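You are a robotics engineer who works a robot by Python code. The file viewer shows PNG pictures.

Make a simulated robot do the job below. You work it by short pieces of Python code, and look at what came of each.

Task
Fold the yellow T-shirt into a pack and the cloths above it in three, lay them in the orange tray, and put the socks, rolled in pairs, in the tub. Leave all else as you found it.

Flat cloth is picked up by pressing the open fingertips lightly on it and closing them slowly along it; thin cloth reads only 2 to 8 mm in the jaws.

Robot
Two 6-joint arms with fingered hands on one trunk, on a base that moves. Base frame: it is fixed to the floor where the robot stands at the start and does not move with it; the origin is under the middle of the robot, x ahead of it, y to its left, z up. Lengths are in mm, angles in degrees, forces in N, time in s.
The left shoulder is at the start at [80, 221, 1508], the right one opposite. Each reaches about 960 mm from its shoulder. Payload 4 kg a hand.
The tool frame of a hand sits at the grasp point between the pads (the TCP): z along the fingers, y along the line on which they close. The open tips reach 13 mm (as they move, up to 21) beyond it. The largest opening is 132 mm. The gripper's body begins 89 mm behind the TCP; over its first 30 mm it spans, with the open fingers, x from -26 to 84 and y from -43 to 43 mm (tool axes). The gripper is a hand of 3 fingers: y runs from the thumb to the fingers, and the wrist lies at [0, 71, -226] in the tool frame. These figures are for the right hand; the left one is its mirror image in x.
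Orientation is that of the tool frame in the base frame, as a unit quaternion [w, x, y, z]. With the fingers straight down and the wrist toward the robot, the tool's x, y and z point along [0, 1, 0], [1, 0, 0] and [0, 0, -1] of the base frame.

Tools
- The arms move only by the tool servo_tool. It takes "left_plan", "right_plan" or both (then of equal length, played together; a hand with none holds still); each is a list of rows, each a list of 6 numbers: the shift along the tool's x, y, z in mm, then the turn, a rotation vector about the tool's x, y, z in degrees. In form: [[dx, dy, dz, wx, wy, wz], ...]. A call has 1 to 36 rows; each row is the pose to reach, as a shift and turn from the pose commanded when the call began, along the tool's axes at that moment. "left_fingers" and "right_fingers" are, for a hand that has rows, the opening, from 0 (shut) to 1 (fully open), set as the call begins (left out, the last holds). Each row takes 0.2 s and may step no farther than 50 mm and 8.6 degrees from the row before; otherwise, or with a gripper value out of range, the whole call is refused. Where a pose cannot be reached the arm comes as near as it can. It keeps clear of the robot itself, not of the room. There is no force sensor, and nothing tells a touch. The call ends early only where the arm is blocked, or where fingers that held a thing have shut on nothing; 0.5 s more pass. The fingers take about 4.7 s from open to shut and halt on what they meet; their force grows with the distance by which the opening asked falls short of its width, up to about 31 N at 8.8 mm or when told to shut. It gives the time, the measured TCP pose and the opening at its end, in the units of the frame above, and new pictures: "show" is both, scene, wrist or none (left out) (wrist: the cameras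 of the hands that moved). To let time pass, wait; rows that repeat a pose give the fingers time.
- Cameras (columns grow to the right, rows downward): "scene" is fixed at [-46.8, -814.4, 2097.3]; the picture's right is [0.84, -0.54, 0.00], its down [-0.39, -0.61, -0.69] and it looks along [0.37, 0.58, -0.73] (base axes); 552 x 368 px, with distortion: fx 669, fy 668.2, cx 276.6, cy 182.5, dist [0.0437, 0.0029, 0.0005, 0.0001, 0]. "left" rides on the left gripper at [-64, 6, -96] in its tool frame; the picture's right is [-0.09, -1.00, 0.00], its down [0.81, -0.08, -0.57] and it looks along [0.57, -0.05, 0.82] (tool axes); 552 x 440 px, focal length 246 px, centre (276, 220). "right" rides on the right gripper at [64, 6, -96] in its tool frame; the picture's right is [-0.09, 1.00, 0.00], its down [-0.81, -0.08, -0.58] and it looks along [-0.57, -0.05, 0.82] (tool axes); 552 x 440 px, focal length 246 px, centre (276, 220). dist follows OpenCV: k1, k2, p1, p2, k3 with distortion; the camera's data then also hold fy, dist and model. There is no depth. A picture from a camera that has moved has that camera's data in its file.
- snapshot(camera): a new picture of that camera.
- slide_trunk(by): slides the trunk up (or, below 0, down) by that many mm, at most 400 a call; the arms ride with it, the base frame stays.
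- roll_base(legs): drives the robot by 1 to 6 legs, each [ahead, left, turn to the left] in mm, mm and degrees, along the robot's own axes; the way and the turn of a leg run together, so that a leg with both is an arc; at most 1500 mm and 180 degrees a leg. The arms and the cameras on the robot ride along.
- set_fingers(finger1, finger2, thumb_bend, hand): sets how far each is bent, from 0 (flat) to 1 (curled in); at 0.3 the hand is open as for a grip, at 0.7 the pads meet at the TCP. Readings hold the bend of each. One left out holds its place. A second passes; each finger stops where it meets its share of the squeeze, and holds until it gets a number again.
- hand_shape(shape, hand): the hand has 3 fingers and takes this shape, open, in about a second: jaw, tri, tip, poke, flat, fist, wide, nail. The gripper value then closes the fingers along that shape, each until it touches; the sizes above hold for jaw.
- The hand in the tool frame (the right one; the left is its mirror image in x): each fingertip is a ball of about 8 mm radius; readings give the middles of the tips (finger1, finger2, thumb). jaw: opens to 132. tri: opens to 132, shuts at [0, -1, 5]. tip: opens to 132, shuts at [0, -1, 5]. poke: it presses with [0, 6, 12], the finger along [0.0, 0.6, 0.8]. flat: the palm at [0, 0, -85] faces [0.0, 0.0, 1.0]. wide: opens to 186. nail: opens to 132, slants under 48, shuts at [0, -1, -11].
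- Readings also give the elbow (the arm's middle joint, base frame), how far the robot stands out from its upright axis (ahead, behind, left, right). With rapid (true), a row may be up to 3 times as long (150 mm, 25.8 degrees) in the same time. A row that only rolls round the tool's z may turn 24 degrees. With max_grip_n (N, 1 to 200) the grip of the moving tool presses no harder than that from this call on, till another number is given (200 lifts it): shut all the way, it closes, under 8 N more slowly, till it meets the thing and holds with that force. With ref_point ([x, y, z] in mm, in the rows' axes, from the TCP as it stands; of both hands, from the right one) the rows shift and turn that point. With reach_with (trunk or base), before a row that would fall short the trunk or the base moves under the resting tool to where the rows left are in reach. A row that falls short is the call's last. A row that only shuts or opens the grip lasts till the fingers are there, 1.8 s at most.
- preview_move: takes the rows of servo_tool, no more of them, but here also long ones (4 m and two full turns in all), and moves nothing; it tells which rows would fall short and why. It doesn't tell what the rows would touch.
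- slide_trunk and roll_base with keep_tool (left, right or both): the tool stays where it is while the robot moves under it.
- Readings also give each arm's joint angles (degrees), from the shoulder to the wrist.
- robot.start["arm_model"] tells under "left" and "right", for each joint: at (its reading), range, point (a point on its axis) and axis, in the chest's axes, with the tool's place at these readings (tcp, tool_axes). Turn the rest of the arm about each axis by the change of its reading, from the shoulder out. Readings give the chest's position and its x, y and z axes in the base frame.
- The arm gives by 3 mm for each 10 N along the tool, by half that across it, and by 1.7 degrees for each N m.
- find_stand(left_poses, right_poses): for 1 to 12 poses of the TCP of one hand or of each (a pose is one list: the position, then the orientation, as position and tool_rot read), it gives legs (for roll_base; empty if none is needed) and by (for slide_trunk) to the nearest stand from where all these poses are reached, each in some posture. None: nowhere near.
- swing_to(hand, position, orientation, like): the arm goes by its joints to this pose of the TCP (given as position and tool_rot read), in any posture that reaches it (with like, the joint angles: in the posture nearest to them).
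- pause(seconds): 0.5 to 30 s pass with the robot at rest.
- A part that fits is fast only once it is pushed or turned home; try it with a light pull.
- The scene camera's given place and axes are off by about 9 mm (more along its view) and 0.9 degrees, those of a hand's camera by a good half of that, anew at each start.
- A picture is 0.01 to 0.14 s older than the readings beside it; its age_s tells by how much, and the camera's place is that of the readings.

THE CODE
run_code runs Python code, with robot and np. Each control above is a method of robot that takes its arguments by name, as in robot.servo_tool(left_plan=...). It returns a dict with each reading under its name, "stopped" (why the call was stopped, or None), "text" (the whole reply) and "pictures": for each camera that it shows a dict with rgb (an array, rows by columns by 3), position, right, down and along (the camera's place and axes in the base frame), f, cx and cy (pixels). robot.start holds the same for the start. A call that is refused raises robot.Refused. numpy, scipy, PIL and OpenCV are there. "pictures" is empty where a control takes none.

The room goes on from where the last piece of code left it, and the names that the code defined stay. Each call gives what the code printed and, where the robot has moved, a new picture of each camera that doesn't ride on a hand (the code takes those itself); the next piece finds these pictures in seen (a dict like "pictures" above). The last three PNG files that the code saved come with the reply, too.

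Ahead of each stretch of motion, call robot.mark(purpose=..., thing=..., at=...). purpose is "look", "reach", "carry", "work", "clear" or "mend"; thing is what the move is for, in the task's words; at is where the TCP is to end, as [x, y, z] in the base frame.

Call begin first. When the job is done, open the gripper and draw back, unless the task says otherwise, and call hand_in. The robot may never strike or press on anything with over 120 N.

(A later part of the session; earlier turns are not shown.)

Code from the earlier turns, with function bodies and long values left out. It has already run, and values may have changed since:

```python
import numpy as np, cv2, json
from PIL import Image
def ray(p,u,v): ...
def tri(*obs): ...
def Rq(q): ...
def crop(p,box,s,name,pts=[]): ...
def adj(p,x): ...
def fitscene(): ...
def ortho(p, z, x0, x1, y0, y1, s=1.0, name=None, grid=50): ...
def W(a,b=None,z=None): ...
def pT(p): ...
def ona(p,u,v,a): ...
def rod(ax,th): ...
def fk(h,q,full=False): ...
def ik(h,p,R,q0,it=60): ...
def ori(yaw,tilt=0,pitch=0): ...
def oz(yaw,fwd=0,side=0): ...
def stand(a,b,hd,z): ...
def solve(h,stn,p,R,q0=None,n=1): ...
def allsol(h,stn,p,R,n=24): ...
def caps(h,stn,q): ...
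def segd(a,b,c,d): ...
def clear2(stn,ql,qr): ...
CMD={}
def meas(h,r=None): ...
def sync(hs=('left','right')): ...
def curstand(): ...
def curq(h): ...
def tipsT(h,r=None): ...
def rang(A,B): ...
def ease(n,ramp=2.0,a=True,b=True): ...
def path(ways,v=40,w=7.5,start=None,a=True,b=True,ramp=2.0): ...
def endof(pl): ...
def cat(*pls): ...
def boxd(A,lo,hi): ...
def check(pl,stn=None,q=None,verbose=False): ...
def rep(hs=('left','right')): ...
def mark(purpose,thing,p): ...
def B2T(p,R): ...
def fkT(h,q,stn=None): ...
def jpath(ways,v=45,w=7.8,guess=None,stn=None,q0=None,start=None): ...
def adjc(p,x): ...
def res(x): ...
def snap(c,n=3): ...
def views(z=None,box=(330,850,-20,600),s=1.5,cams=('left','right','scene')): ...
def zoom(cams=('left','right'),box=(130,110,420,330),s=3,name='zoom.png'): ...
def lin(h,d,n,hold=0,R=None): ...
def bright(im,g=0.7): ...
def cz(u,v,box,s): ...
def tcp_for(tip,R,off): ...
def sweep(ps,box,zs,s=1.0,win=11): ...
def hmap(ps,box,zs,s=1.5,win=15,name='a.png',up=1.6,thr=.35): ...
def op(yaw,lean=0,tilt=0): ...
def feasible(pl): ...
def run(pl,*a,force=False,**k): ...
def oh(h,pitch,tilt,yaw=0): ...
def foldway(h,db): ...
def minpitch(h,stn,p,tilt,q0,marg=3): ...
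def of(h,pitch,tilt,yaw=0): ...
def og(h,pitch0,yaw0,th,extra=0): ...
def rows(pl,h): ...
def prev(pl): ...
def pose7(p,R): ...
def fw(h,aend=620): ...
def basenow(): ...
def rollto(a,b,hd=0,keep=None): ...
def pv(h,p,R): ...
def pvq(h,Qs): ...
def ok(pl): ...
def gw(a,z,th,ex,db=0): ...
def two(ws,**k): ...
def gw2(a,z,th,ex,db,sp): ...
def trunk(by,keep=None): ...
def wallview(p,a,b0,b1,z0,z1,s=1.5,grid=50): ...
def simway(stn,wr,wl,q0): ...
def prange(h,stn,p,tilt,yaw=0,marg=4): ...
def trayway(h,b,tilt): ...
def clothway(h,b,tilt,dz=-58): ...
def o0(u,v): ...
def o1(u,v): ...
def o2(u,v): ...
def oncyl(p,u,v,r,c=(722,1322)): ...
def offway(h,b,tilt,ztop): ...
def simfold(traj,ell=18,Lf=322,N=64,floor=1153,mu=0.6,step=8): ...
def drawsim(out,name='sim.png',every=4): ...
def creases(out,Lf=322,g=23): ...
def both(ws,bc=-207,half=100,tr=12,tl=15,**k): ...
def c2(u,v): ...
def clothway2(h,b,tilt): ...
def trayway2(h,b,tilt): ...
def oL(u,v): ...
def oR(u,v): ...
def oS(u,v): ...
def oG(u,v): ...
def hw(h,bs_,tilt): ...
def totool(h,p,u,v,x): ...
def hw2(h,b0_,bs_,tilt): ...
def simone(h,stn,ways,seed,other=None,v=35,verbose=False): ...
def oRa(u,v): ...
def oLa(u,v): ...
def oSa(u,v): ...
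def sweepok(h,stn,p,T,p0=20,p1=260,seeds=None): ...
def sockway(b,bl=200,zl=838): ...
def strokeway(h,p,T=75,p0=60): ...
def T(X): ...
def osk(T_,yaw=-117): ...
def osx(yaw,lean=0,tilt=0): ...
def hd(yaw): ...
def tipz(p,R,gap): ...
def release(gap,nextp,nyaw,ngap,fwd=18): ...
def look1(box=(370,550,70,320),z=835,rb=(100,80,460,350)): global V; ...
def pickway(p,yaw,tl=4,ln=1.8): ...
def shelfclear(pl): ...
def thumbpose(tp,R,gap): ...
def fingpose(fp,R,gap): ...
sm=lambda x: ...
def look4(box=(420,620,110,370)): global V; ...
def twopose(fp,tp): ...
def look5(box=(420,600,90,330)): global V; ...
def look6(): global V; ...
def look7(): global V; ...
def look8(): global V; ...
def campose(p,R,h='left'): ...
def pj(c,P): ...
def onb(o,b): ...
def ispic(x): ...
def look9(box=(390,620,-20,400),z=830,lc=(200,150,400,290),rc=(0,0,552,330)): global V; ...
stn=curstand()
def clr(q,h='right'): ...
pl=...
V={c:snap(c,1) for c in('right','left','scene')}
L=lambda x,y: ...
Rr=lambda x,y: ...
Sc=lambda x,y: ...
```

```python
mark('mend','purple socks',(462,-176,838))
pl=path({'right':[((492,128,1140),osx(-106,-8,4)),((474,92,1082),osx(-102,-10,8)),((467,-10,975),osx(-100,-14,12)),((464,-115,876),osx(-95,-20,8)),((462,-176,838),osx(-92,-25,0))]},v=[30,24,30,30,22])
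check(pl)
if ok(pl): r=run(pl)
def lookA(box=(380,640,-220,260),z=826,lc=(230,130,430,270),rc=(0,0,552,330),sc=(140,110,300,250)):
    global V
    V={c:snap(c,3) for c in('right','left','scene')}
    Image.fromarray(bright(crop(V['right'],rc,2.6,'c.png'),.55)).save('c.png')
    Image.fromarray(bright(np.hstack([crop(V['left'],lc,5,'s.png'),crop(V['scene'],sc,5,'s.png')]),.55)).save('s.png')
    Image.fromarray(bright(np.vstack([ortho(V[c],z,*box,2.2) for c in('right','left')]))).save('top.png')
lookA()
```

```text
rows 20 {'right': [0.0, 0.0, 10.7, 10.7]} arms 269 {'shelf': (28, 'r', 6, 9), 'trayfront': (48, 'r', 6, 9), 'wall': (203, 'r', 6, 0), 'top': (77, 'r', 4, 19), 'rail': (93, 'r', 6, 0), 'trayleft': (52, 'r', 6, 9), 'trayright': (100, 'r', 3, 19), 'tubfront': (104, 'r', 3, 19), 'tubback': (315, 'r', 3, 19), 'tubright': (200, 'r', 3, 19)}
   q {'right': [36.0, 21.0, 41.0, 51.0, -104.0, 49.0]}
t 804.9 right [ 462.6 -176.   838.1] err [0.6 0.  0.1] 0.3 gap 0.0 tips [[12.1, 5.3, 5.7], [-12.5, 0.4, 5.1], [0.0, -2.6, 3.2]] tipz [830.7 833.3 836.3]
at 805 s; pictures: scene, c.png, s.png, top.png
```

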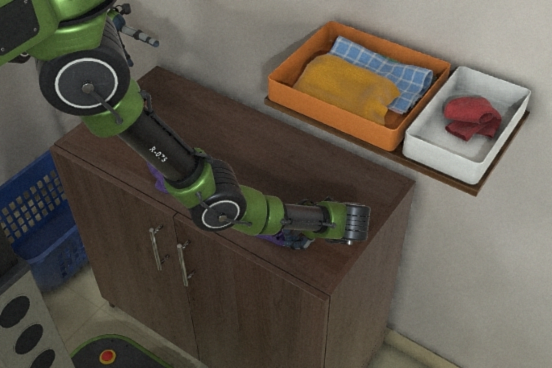

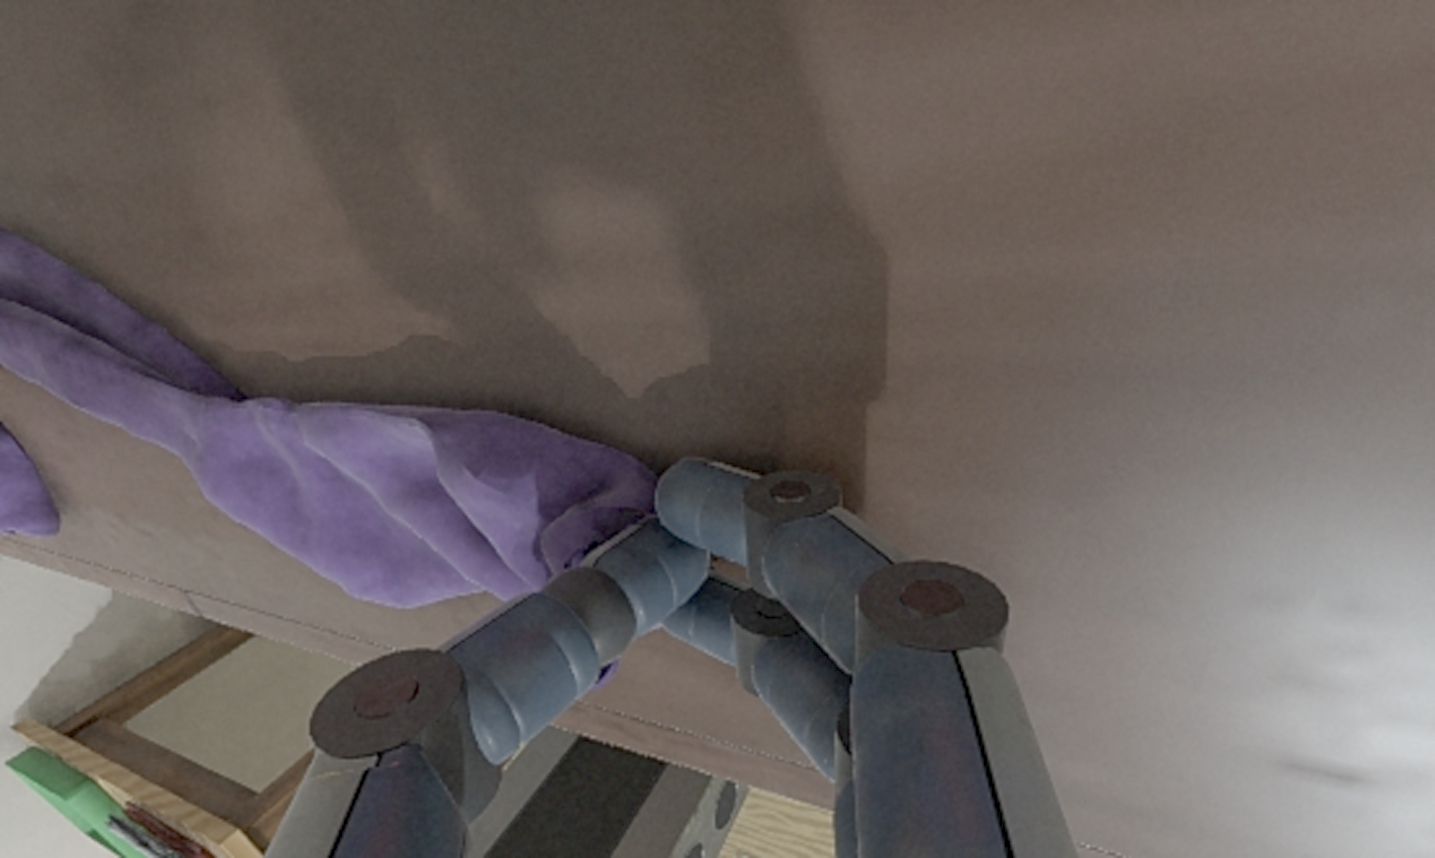

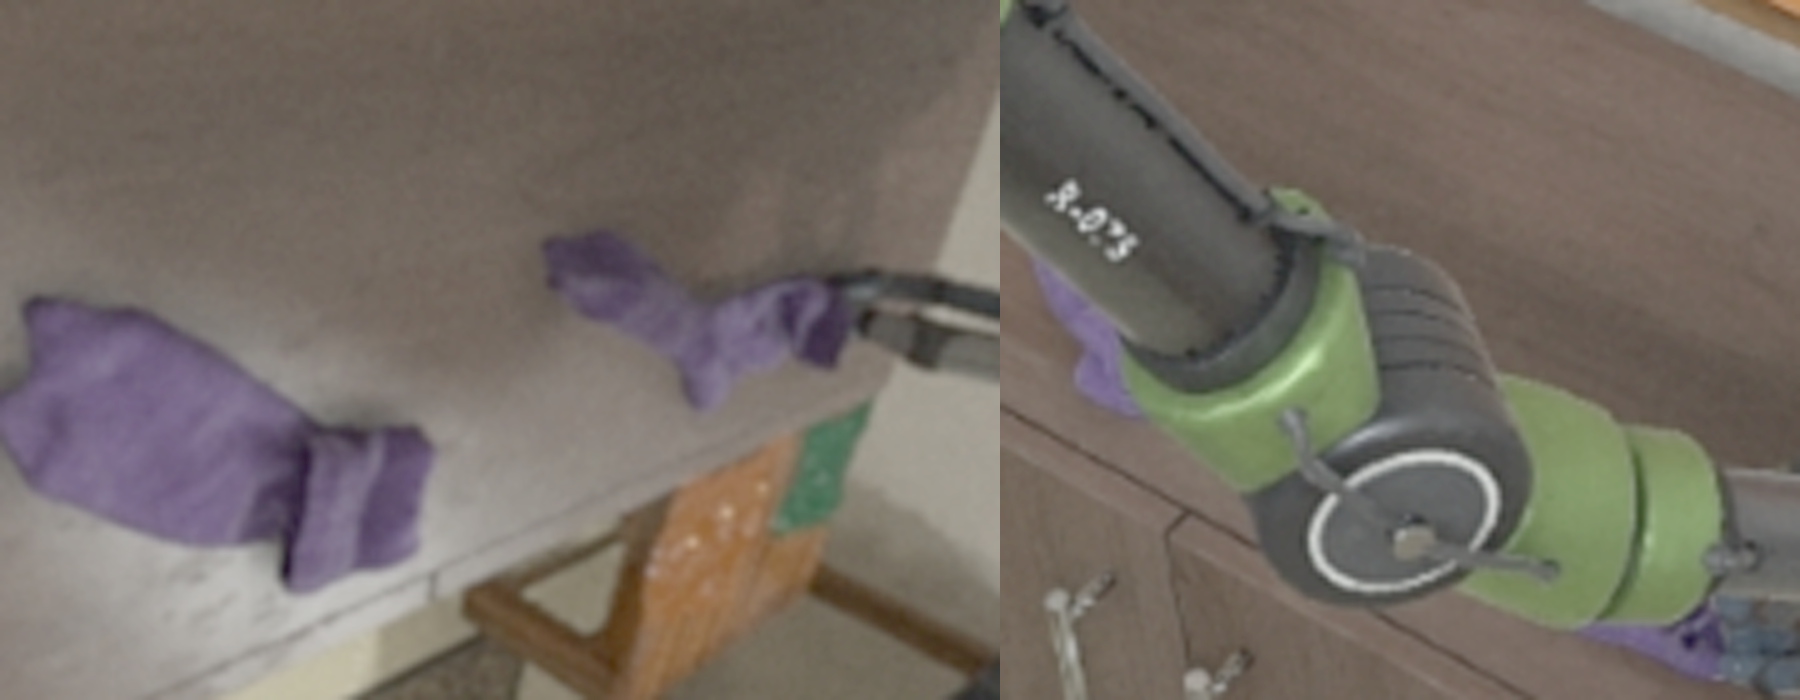

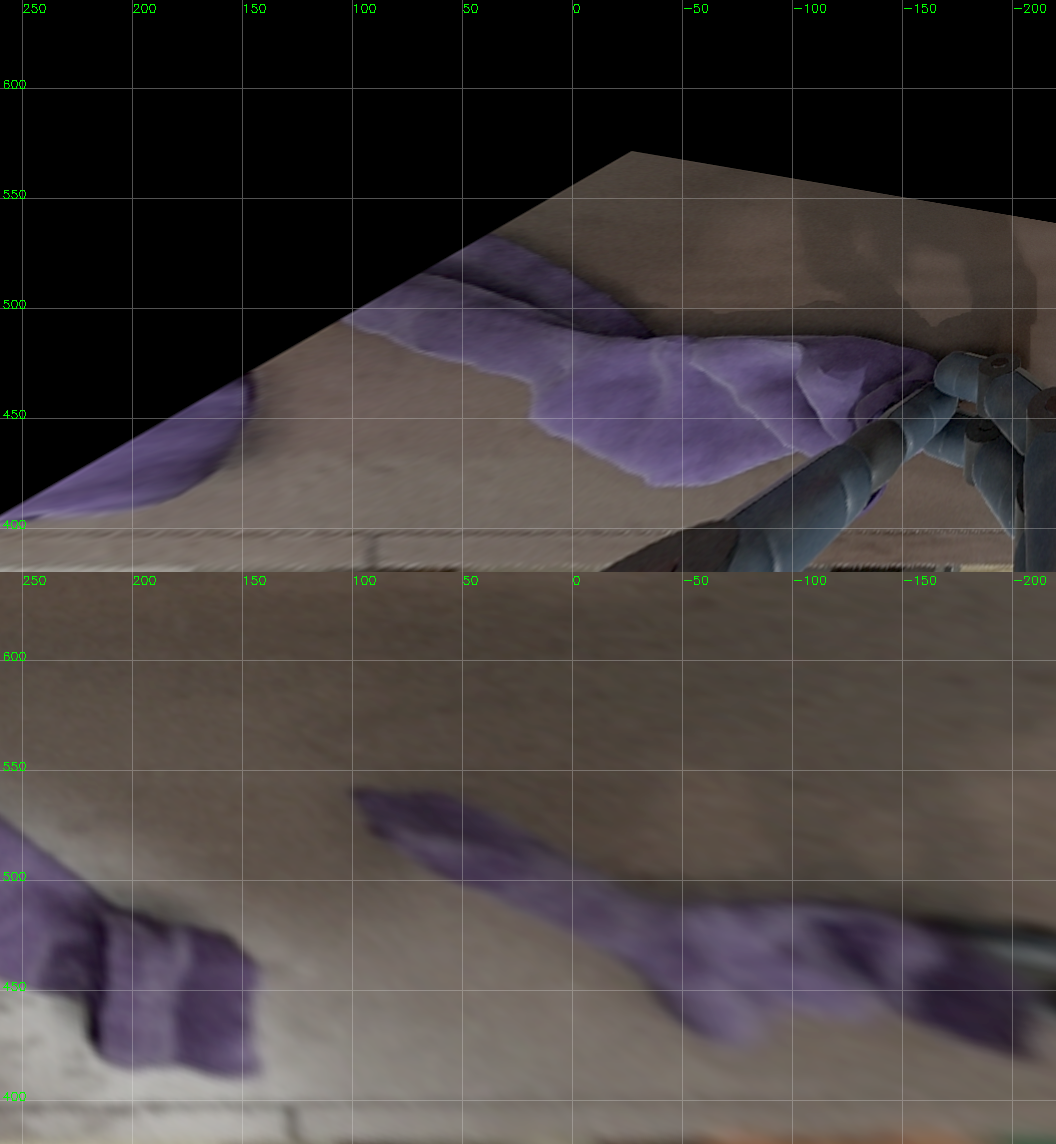

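```python
print(CMD['left'][0],CMD['left'][1].round(2))
for yaw in (-20,-35,-50):
  for lean in (0,15):
    pl=path({'left':[((590,290,1010),osx(yaw+30,lean+10,-10)),((505,75,935),osx(yaw,lean,0))]},v=42,w=8)
    print(yaw,lean); check(pl)
```

```text
[ 630.  420. 1020.] [[-1.  -0.   0.1]
 [-0.1  0.8 -0.6]
 [-0.1 -0.6 -0.8]]
-20 0
rows 22 {'left': [56.3, 13.7, 0.0, 9.9]} arms 185 {'shelf': (28, 'l', 3, 21), 'trayfront': (35, 'l', 3, 21), 'wall': (122, 'l', 6, 0), 'top': (182, 'l', 4, 21), 'rail': (50, 'l', 3, 9), 'trayleft': (35, 'l', 3, 21), 'trayright': (339, 'l', 3, 21), 'tubfront': (356, 'l', 3, 21), 'tubback': (429, 'l', 3, 21), 'tubright': (511, 'l', 3, 21)}
   q {'left': [-34.0, 36.0, 44.0, 10.0, -115.0, 15.0]}
-20 15
rows 25 {'left': [9.7, 2.4, 0.0, 6.0]} arms 195 {'shelf': (61, 'l', 3, 24), 'trayfront': (67, 'l', 3, 24), 'wall': (123, 'l', 6, 0), 'top': (181, 'l', 4, 24), 'rail': (73, 'l', 3, 5), 'trayleft': (70, 'l', 3, 24), 'trayright': (364, 'l', 3, 24), 'tubfront': (381, 'l', 3, 24), 'tubback': (480, 'l', 3, 24), 'tubright': (535, 'l', 3, 24)}
   q {'left': [-35.0, 22.0, 67.0, 7.0, -114.0, 17.0]}
-35 0
rows 24 {'left': [67.6, 16.4, 0.0, 9.8]} arms 189 {'shelf': (12, 'l', 3, 23), 'trayfront': (19, 'l', 3, 23), 'wall': (122, 'l', 6, 4), 'top': (181, 'l', 4, 23), 'rail': (37, 'l', 3, 11), 'trayleft': (19, 'l', 3, 23), 'trayright': (323, 'l', 3, 23), 'tubfront': (340, 'l', 3, 23), 'tubback': (422, 'l', 3, 23), 'tubright': (495, 'l', 3, 23)}
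   q {'left': [-35.0, 36.0, 43.0, 0.0, -115.0, 0.0]}
-35 15
rows 26 {'left': [26.0, 6.3, 0.0, 6.0]} arms 208 {'shelf': (59, 'l', 3, 25), 'trayfront': (66, 'l', 3, 25), 'wall': (123, 'l', 6, 0), 'top': (181, 'l', 4, 25), 'rail': (66, 'l', 3, 7), 'trayleft': (69, 'l', 3, 25), 'trayright': (362, 'l', 3, 25), 'tubfront': (378, 'l', 3, 25), 'tubback': (479, 'l', 3, 25), 'tubright': (533, 'l', 3, 25)}
   q {'left': [-35.0, 22.0, 67.0, 0.0, -115.0, 0.0]}
-50 0
rows 26 {'left': [74.8, 18.1, 0.0, 9.2]} arms 199 {'shelf': (0, 'l', 3, 25), 'trayfront': (8, 'l', 3, 25), 'wall': (108, 'l', 3, 9), 'top': (182, 'l', 4, 25), 'rail': (25, 'l', 3, 12), 'trayleft': (10, 'l', 3, 25), 'trayright': (311, 'l', 3, 25), 'tubfront': (328, 'l', 3, 25), 'tubback': (419, 'l', 3, 25), 'tubright': (483, 'l', 3, 25)}
   q {'left': [-37.0, 36.0, 44.0, -9.0, -115.0, -14.0]}
-50 15
rows 28 {'left': [41.6, 10.1, 0.0, 5.7]} arms 212 {'shelf': (57, 'l', 3, 27), 'trayfront': (65, 'l', 3, 27), 'wall': (123, 'l', 6, 0), 'top': (181, 'l', 4, 27), 'rail': (57, 'l', 3, 9), 'trayleft': (68, 'l', 3, 27), 'trayright': (360, 'l', 3, 27), 'tubfront': (377, 'l', 3, 27), 'tubback': (479, 'l', 3, 27), 'tubright': (531, 'l', 3, 27)}
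   q {'left': [-36.0, 22.0, 67.0, -7.0, -114.0, -16.0]}
at 805 s; pictures: none, as the robot has not moved
```

```python
pl=path({'left':[((580,270,1005),osx(105,-18,0)),((505,62,925),osx(122,-4,0))]},v=42,w=8)
check(pl)
def lookL(box=(400,620,-100,160),z=828,rc=(0,40,300,260)):
    global V
    V={c:snap(c,3) for c in('right','left','scene')}
    Image.fromarray(bright(crop(V['left'],(60,0,500,300),3.2,'c.png'),.55)).save('c.png')
    Image.fromarray(bright(crop(V['right'],rc,4,'s.png'),.55)).save('s.png')
    Image.fromarray(bright(np.hstack([ortho(V[c],z,*box,3) for c in('left','right')]))).save('top.png')
if ok(pl):
    mark('mend','purple socks',(505,62,925)); r=run(pl,fl=20/132); lookL()
```

```text
rows 11 {'left': [0.0, 0.0, 10.0, 13.5]} arms 195 {'shelf': (104, 'l', 4, 10), 'trayfront': (126, 'l', 4, 10), 'wall': (128, 'l', 6, 0), 'top': (175, 'l', 4, 10), 'rail': (116, 'l', 3, 1), 'trayleft': (128, 'l', 4, 10), 'trayright': (398, 'l', 4, 10), 'tubfront': (414, 'l', 4, 10), 'tubback': (508, 'l', 4, 10), 'tubright': (565, 'l', 4, 10)}
   q {'left': [-32.0, 9.0, 82.0, 22.0, -52.0, 147.0]}
t 808.6 left [504.7  61.8 925.2] err [-0.3 -0.2  0.2] 0.3 gap 20.8 tips [[-12.7, 17.5, 4.5], [12.2, 15.9, 4.4], [-0.5, -18.8, 4.2]] tipz [919.6 919.8 922.2]
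at 809 s; pictures: scene, c.png, s.png, top.png
```

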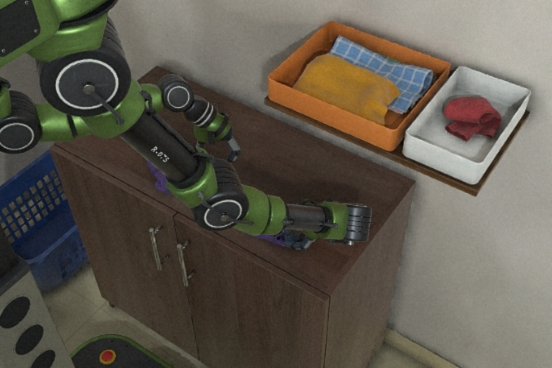

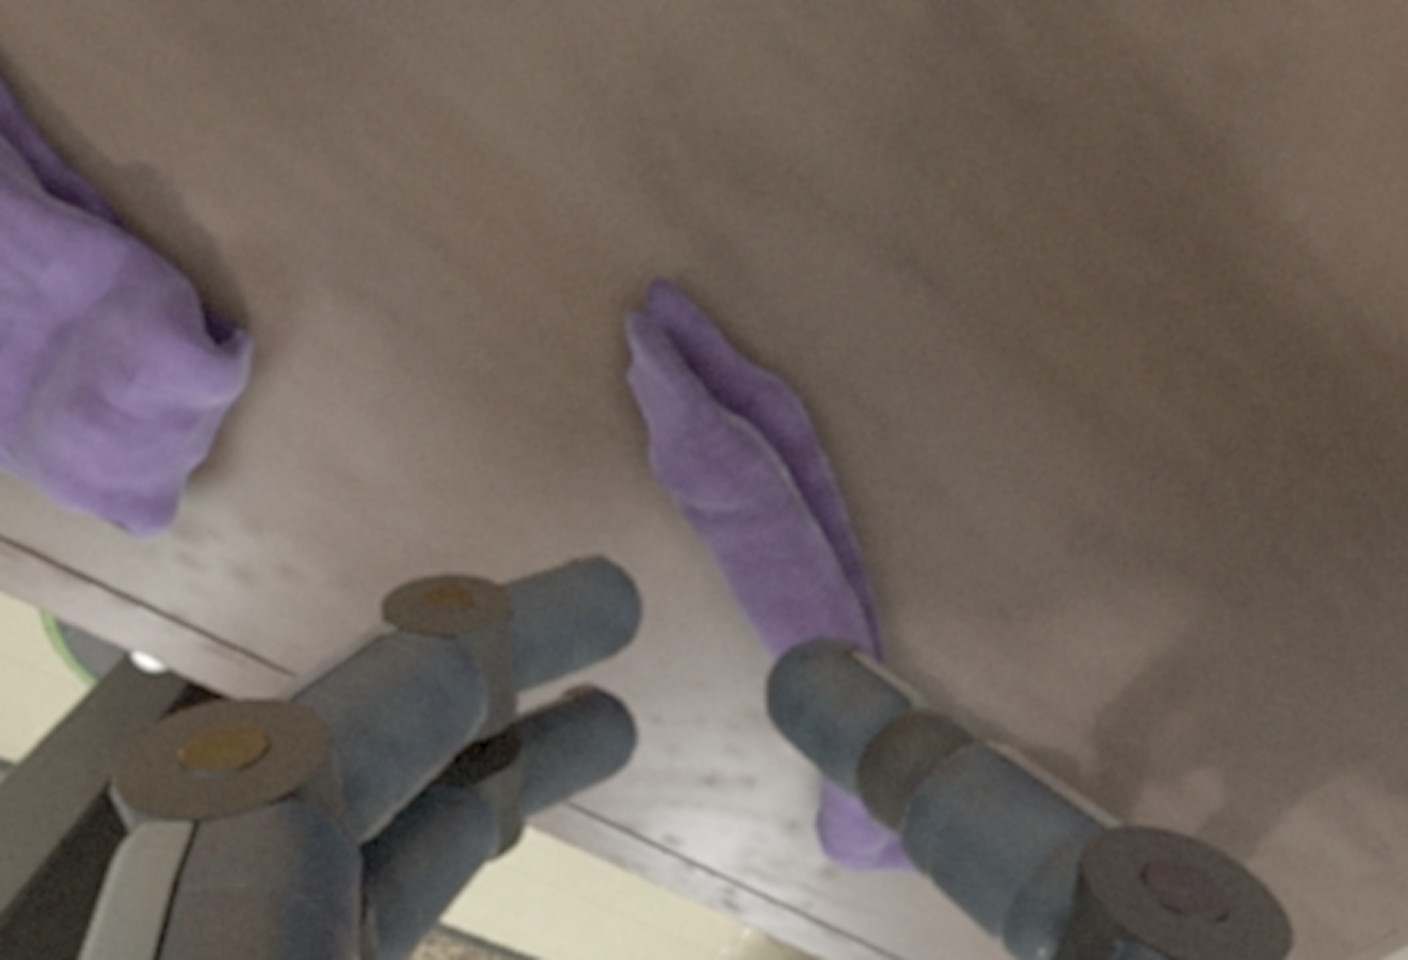

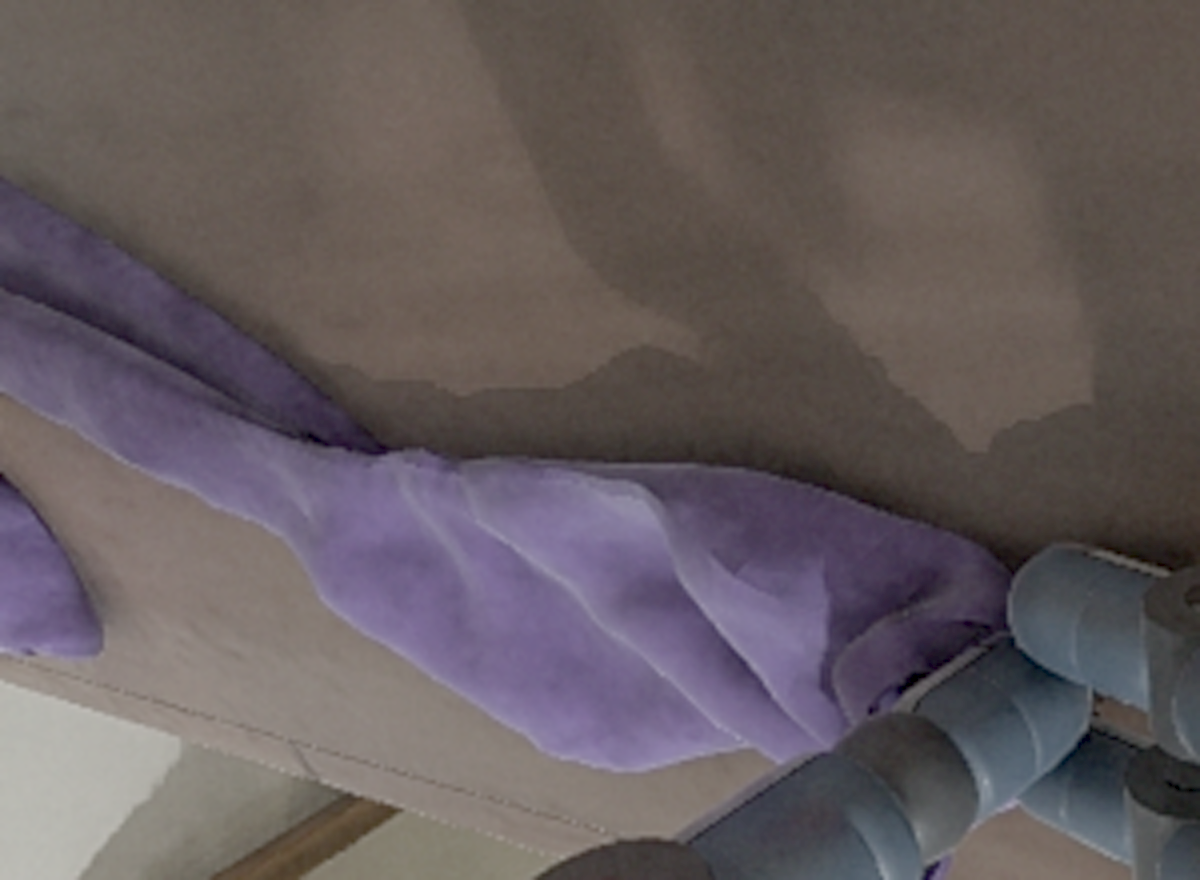

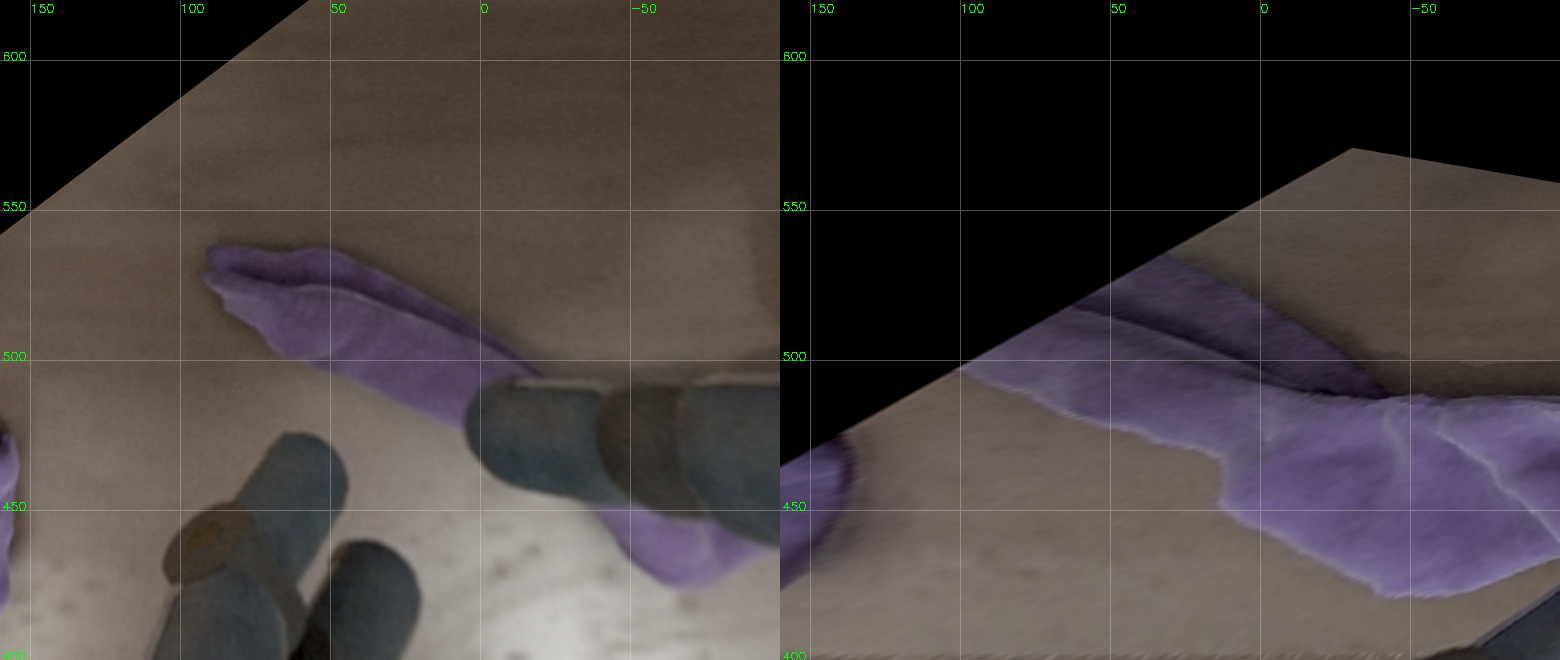

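```python
VL0=V['left']
pl=path({'left':[((497,54,878),osx(138,-20,0))]},v=24,w=6)
check(pl)
if ok(pl):
    mark('mend','purple socks',(503,48,843)); r=run(pl,fl=28/132); lookL()
Image.fromarray(bright(np.hstack([crop(VL0,(220,70,370,250),5,'c.png'),crop(V['left'],(190,40,370,220),5,'c.png')]),.55)).save('c.png')
```

```text
rows 6 {'left': [0.0, 0.0, 9.8, 7.3]} arms 178 {'shelf': (108, 'l', 4, 0), 'trayfront': (131, 'l', 4, 0), 'wall': (256, 'l', 6, 0), 'top': (121, 'l', 4, 5), 'rail': (252, 'l', 3, 0), 'trayleft': (133, 'l', 4, 0), 'trayright': (401, 'l', 4, 0), 'tubfront': (417, 'l', 4, 0), 'tubback': (511, 'l', 4, 0), 'tubright': (567, 'l', 4, 0)}
   q {'left': [-36.0, 1.0, 78.0, 16.0, -19.0, 162.0]}
t 810.6 left [496.7  53.7 877.7] err [-0.3 -0.3 -0.3] 0.2 gap 30.1 tips [[-12.4, 21.8, 5.4], [12.0, 22.2, 5.2], [-0.1, -22.9, 4.2]] tipz [865.2 865.2 881.5]
at 811 s; pictures: scene, s.png, top.png, c.png
```

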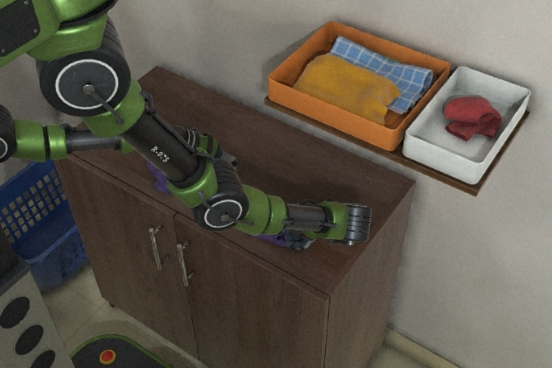

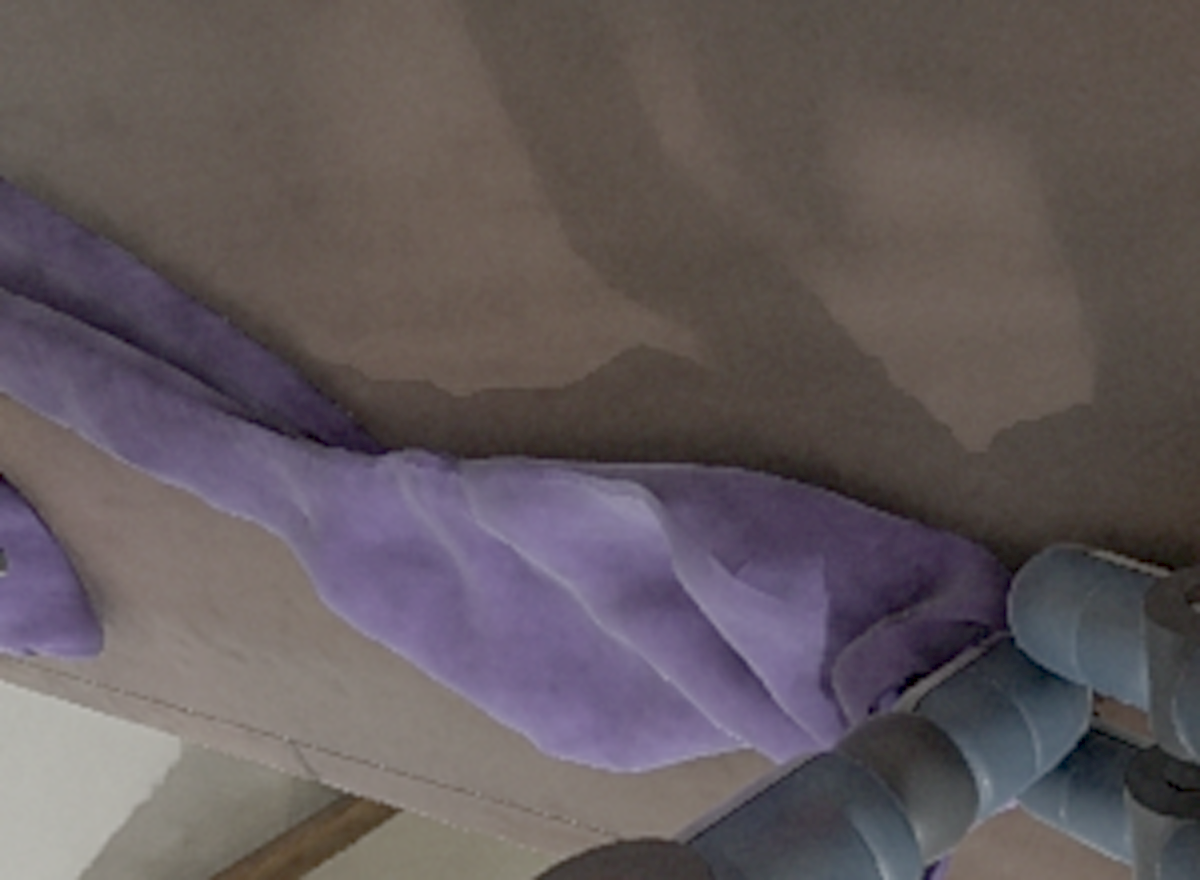

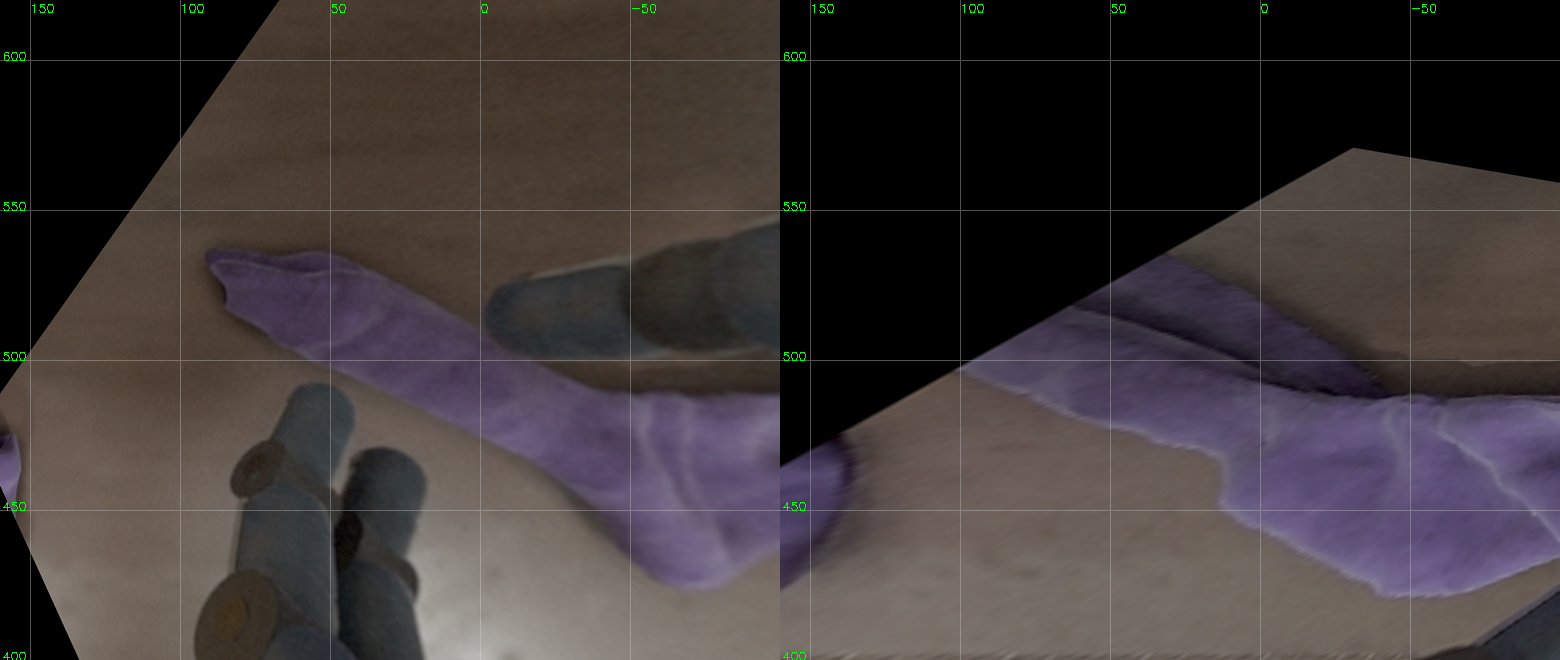

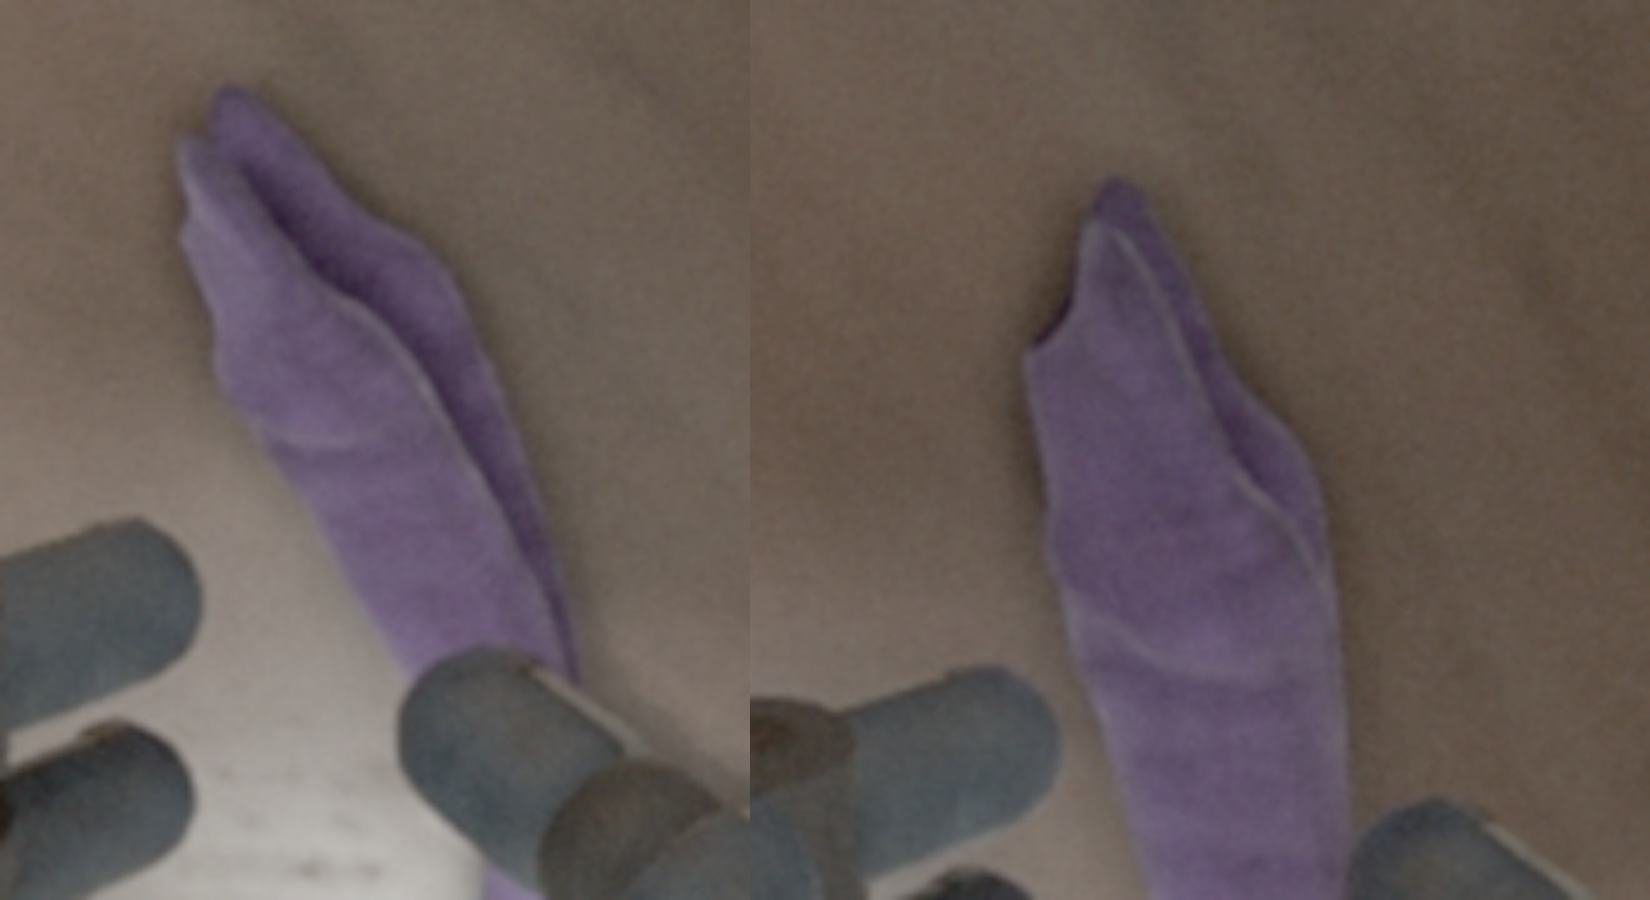

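```python
A=lambda x,y:(VL0,220+x/5-.5,70+y/5-.5)
B=lambda x,y:(V['left'],190+(x-750)/5-.5,40+y/5-.5)
print('lower tip',tri(A(232,88),B(1118,178)))
print('upper tip',tri(A(185,135),B(1100,225)))
print('notch',tri(A(182,235),B(1027,355)))
print('upper lip kink',tri(A(325,280),B(1235,470)))
print('lower shoulder',tri(A(440,262),B(1305,455)))
print('cross kink',tri(A(320,440),B(1170,665)))
Rr=lambda x,y:(V['right'],x/4-.5,40+y/4-.5)
for x,y in[(0,295),(150,360),(0,395),(150,470),(285,535),(320,590),(0,180)]:
    o,d=ray(*Rr(x,y)); print((x,y),[(o+d*(z-o[2])/d[2]).round().tolist()[:2] for z in(825,835,845,855)])
```

```text
lower tip (array([537.1,  89.8, 822.5]), [0.0, 0.0])
upper tip (array([530.3,  93.1, 840.5]), [0.2, 0.2])
notch (array([517.8,  85.3, 829.1]), [0.1, 0.1])
upper lip kink (array([526.9,  67.2, 844.1]), [0.5, 0.5])
lower shoulder (array([537. ,  49.8, 821.8]), [0.5, 0.5])
cross kink (array([507.9,  53.1, 842. ]), [0.2, 0.2])
(0, 295) [[516.0, 75.0], [518.0, 44.0], [519.0, 12.0], [521.0, -20.0]]
(150, 360) [[503.0, 29.0], [506.0, 2.0], [508.0, -25.0], [511.0, -52.0]]
(0, 395) [[495.0, 114.0], [499.0, 78.0], [502.0, 42.0], [506.0, 7.0]]
(150, 470) [[479.0, 62.0], [484.0, 32.0], [489.0, 1.0], [494.0, -29.0]]
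(285, 535) [[466.0, 19.0], [473.0, -7.0], [479.0, -33.0], [486.0, -59.0]]
(320, 590) [[453.0, 19.0], [461.0, -7.0], [469.0, -33.0], [476.0, -59.0]]
(0, 180) [[536.0, 41.0], [535.0, 13.0], [534.0, -15.0], [534.0, -44.0]]
at 811 s; pictures: none, as the robot has not moved
```

```python
R=osx(138,-24,0)
p=fingpose((487,53,830.5),R,30); print(p,tipz(p,R,30))
pl=path({'left':[(p+[-2,2,14],R),(p,R)]},v=[18,10])
check(pl); r=run(pl)
r=run({'left':lin('left',[0,0,-1],5,1)},fl=0,max_grip_n=10)
pl=path({'left':[(CMD['left'][0]+[6,-4,26],osx(138,-20,0))]},v=14)
r=run(pl)
lookL()
```

```text
[501.1  40.3 844.4] [[479.   44.1 830.5]
 [495.   61.9 830.5]
 [518.3  24.8 850.3]]
rows 4 {'left': [0.0, 0.0, 12.5, 7.6]} arms 162 {'shelf': (163, 'l', 4, 0), 'trayfront': (187, 'l', 4, 0), 'wall': (295, 'l', 5, 3), 'top': (84, 'l', 4, 3), 'rail': (356, 'l', 3, 0), 'trayleft': (189, 'l', 4, 0), 'trayright': (431, 'l', 4, 0), 'tubfront': (446, 'l', 4, 0), 'tubback': (550, 'l', 4, 0), 'tubright': (592, 'l', 4, 0)}
   q {'left': [-37.0, 4.0, 67.0, 35.0, -8.0, 144.0]}
t 812.0 left [501.2  41.1 843.8] err [ 0.1  0.8 -0.6] 0.4 gap 30.1 tips [[-12.4, 21.8, 5.4], [12.0, 22.2, 5.2], [-0.1, -22.9, 4.2]] tipz [830.1 830.  849.2]
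t 815.1 left [501.1  40.7 843.7] err [-0.   0.4  0.3] 0.4 gap 0.0 tips [[-11.9, 2.0, 6.3], [12.3, 1.8, 4.5], [-0.9, -2.8, 3.6]] tipz [837.2 838.8 841.5]
t 816.6 left [507.   36.4 869.3] err [-0.2  0.1 -0.1] 0.2 gap 0.0 tips [[-11.5, 5.2, 4.9], [11.0, 4.3, 5.2], [0.0, -5.0, 3.5]] tipz [862.9 862.9 867.7]
at 818 s; pictures: scene, c.png, s.png, top.png
```

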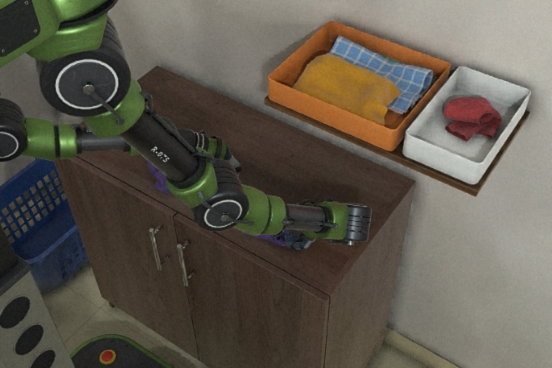

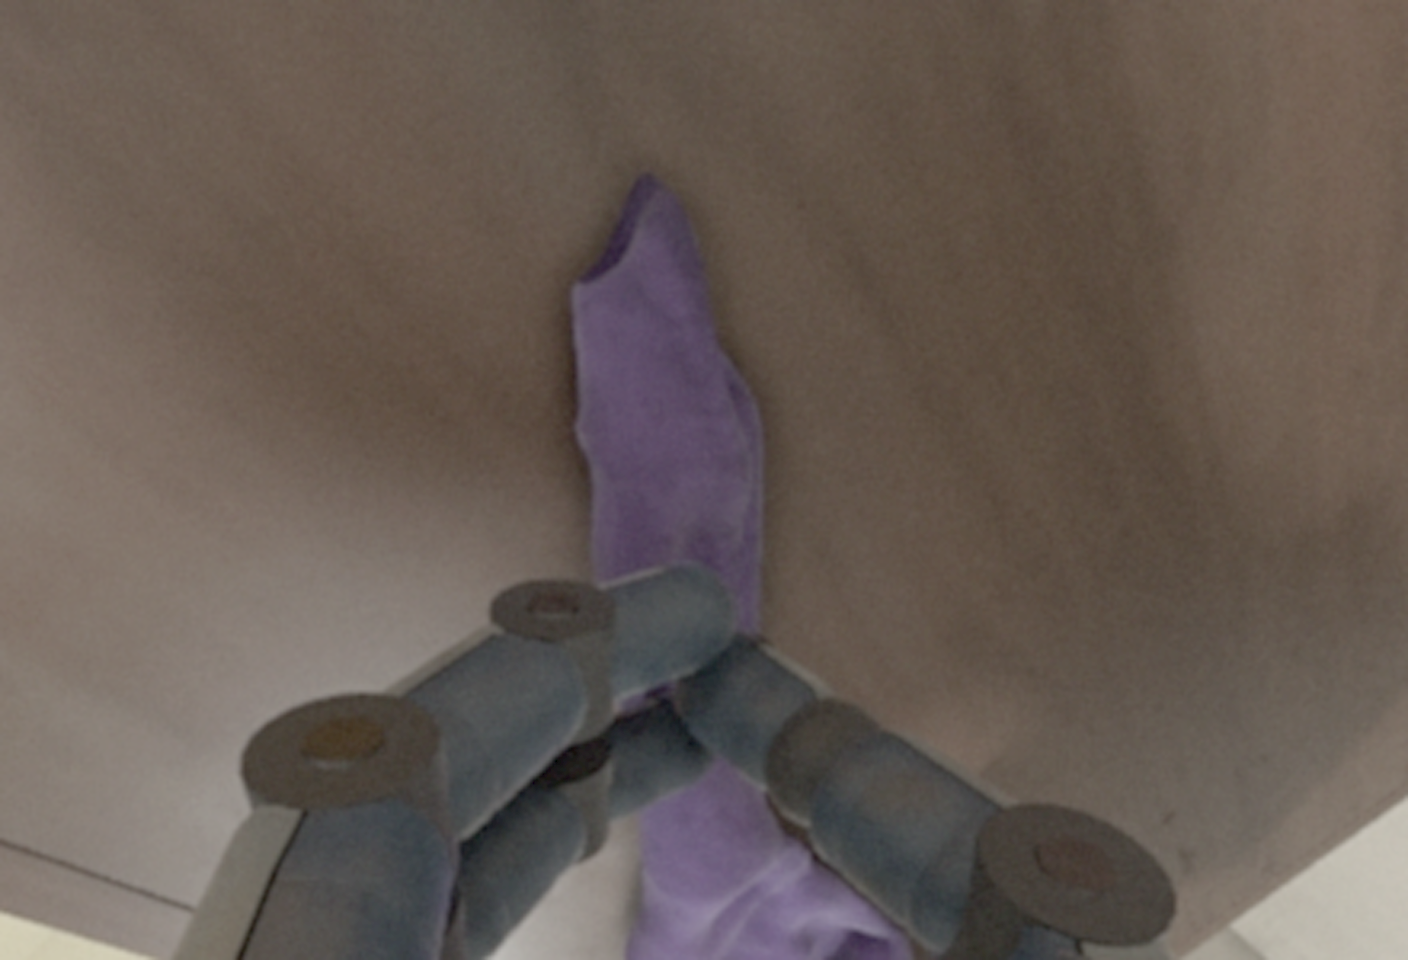

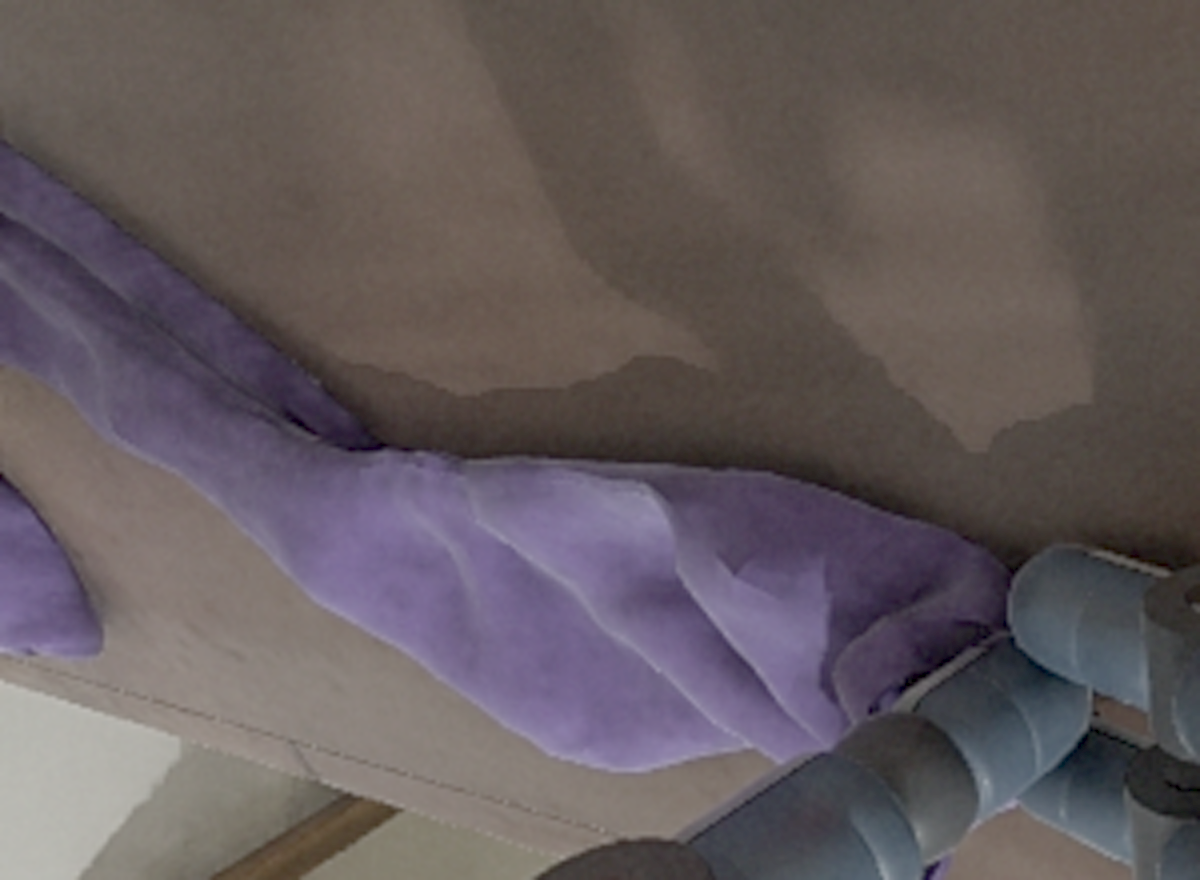

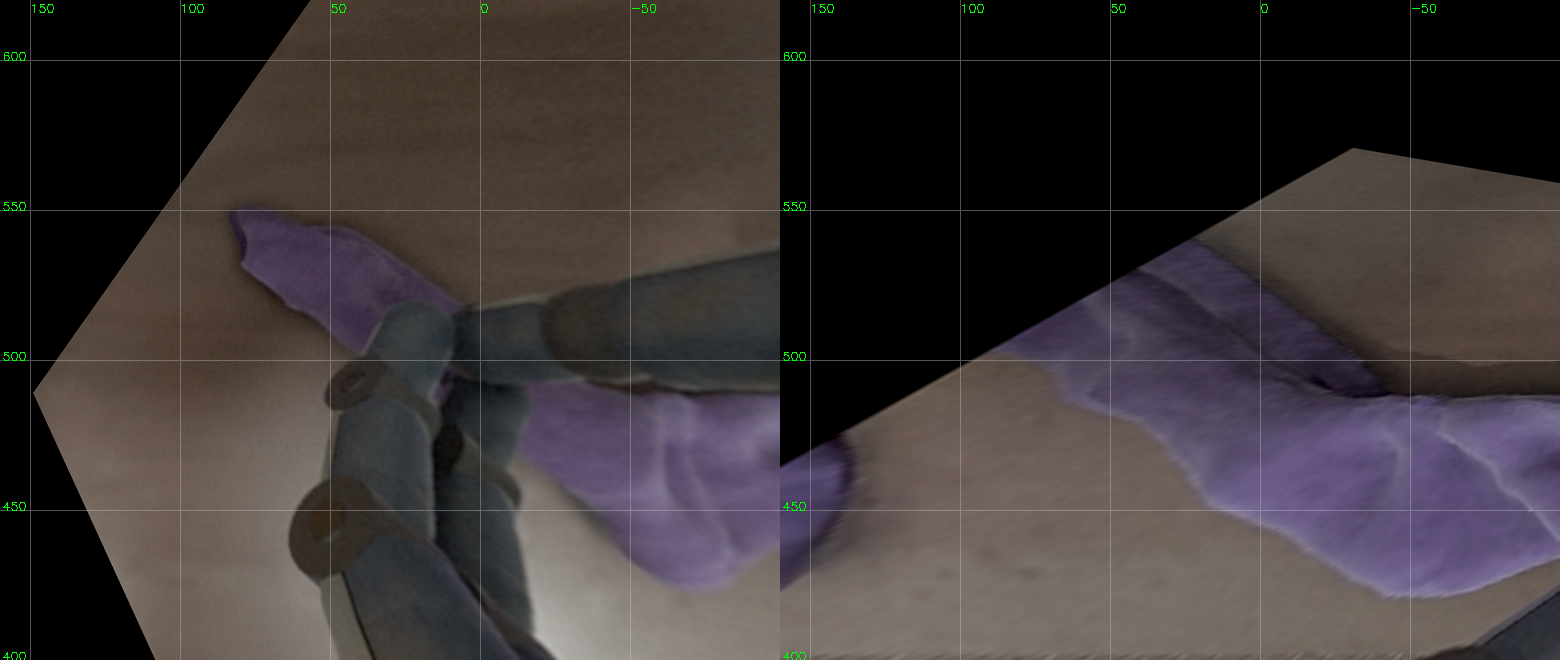

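```python
R=osx(138,-10,0); d=np.array([np.cos(np.radians(-38)),np.sin(np.radians(-38)),0])
p=np.array([511,30,842.]); print(tipz(p,R,-6))
pl=path({'left':[(p+[0,0,8],R),(p+d*4,R),(p+d*36+[0,0,-1],R)]},v=[14,8,9])
check(pl); r=run(pl)
lookL()
```

```text
[[500.   23.8 836.2]
 [516.   41.6 836.2]
 [515.5  25.9 839. ]]
rows 8 {'left': [0.0, 0.0, 1.2, 5.0]} arms 139 {'shelf': (114, 'l', 3, 7), 'trayfront': (133, 'l', 3, 7), 'wall': (240, 'l', 6, 7), 'top': (89, 'l', 4, 5), 'rail': (303, 'l', 3, 7), 'trayleft': (137, 'l', 3, 7), 'trayright': (382, 'l', 4, 7), 'tubfront': (397, 'l', 4, 7), 'tubback': (482, 'l', 4, 7), 'tubright': (540, 'l', 4, 7)}
   q {'left': [-38.0, 19.0, 51.0, 9.0, -20.0, 169.0]}
t 821.6 left [539.2   8.2 840.7] err [-0.2  0.3 -0.3] 0.2 gap 0.0 tips [[-11.9, 1.7, 6.1], [12.0, 1.9, 5.6], [0.2, -3.4, 4.3]] tipz [834.4 834.9 837.1]
at 822 s; pictures: scene, c.png, s.png, top.png
```

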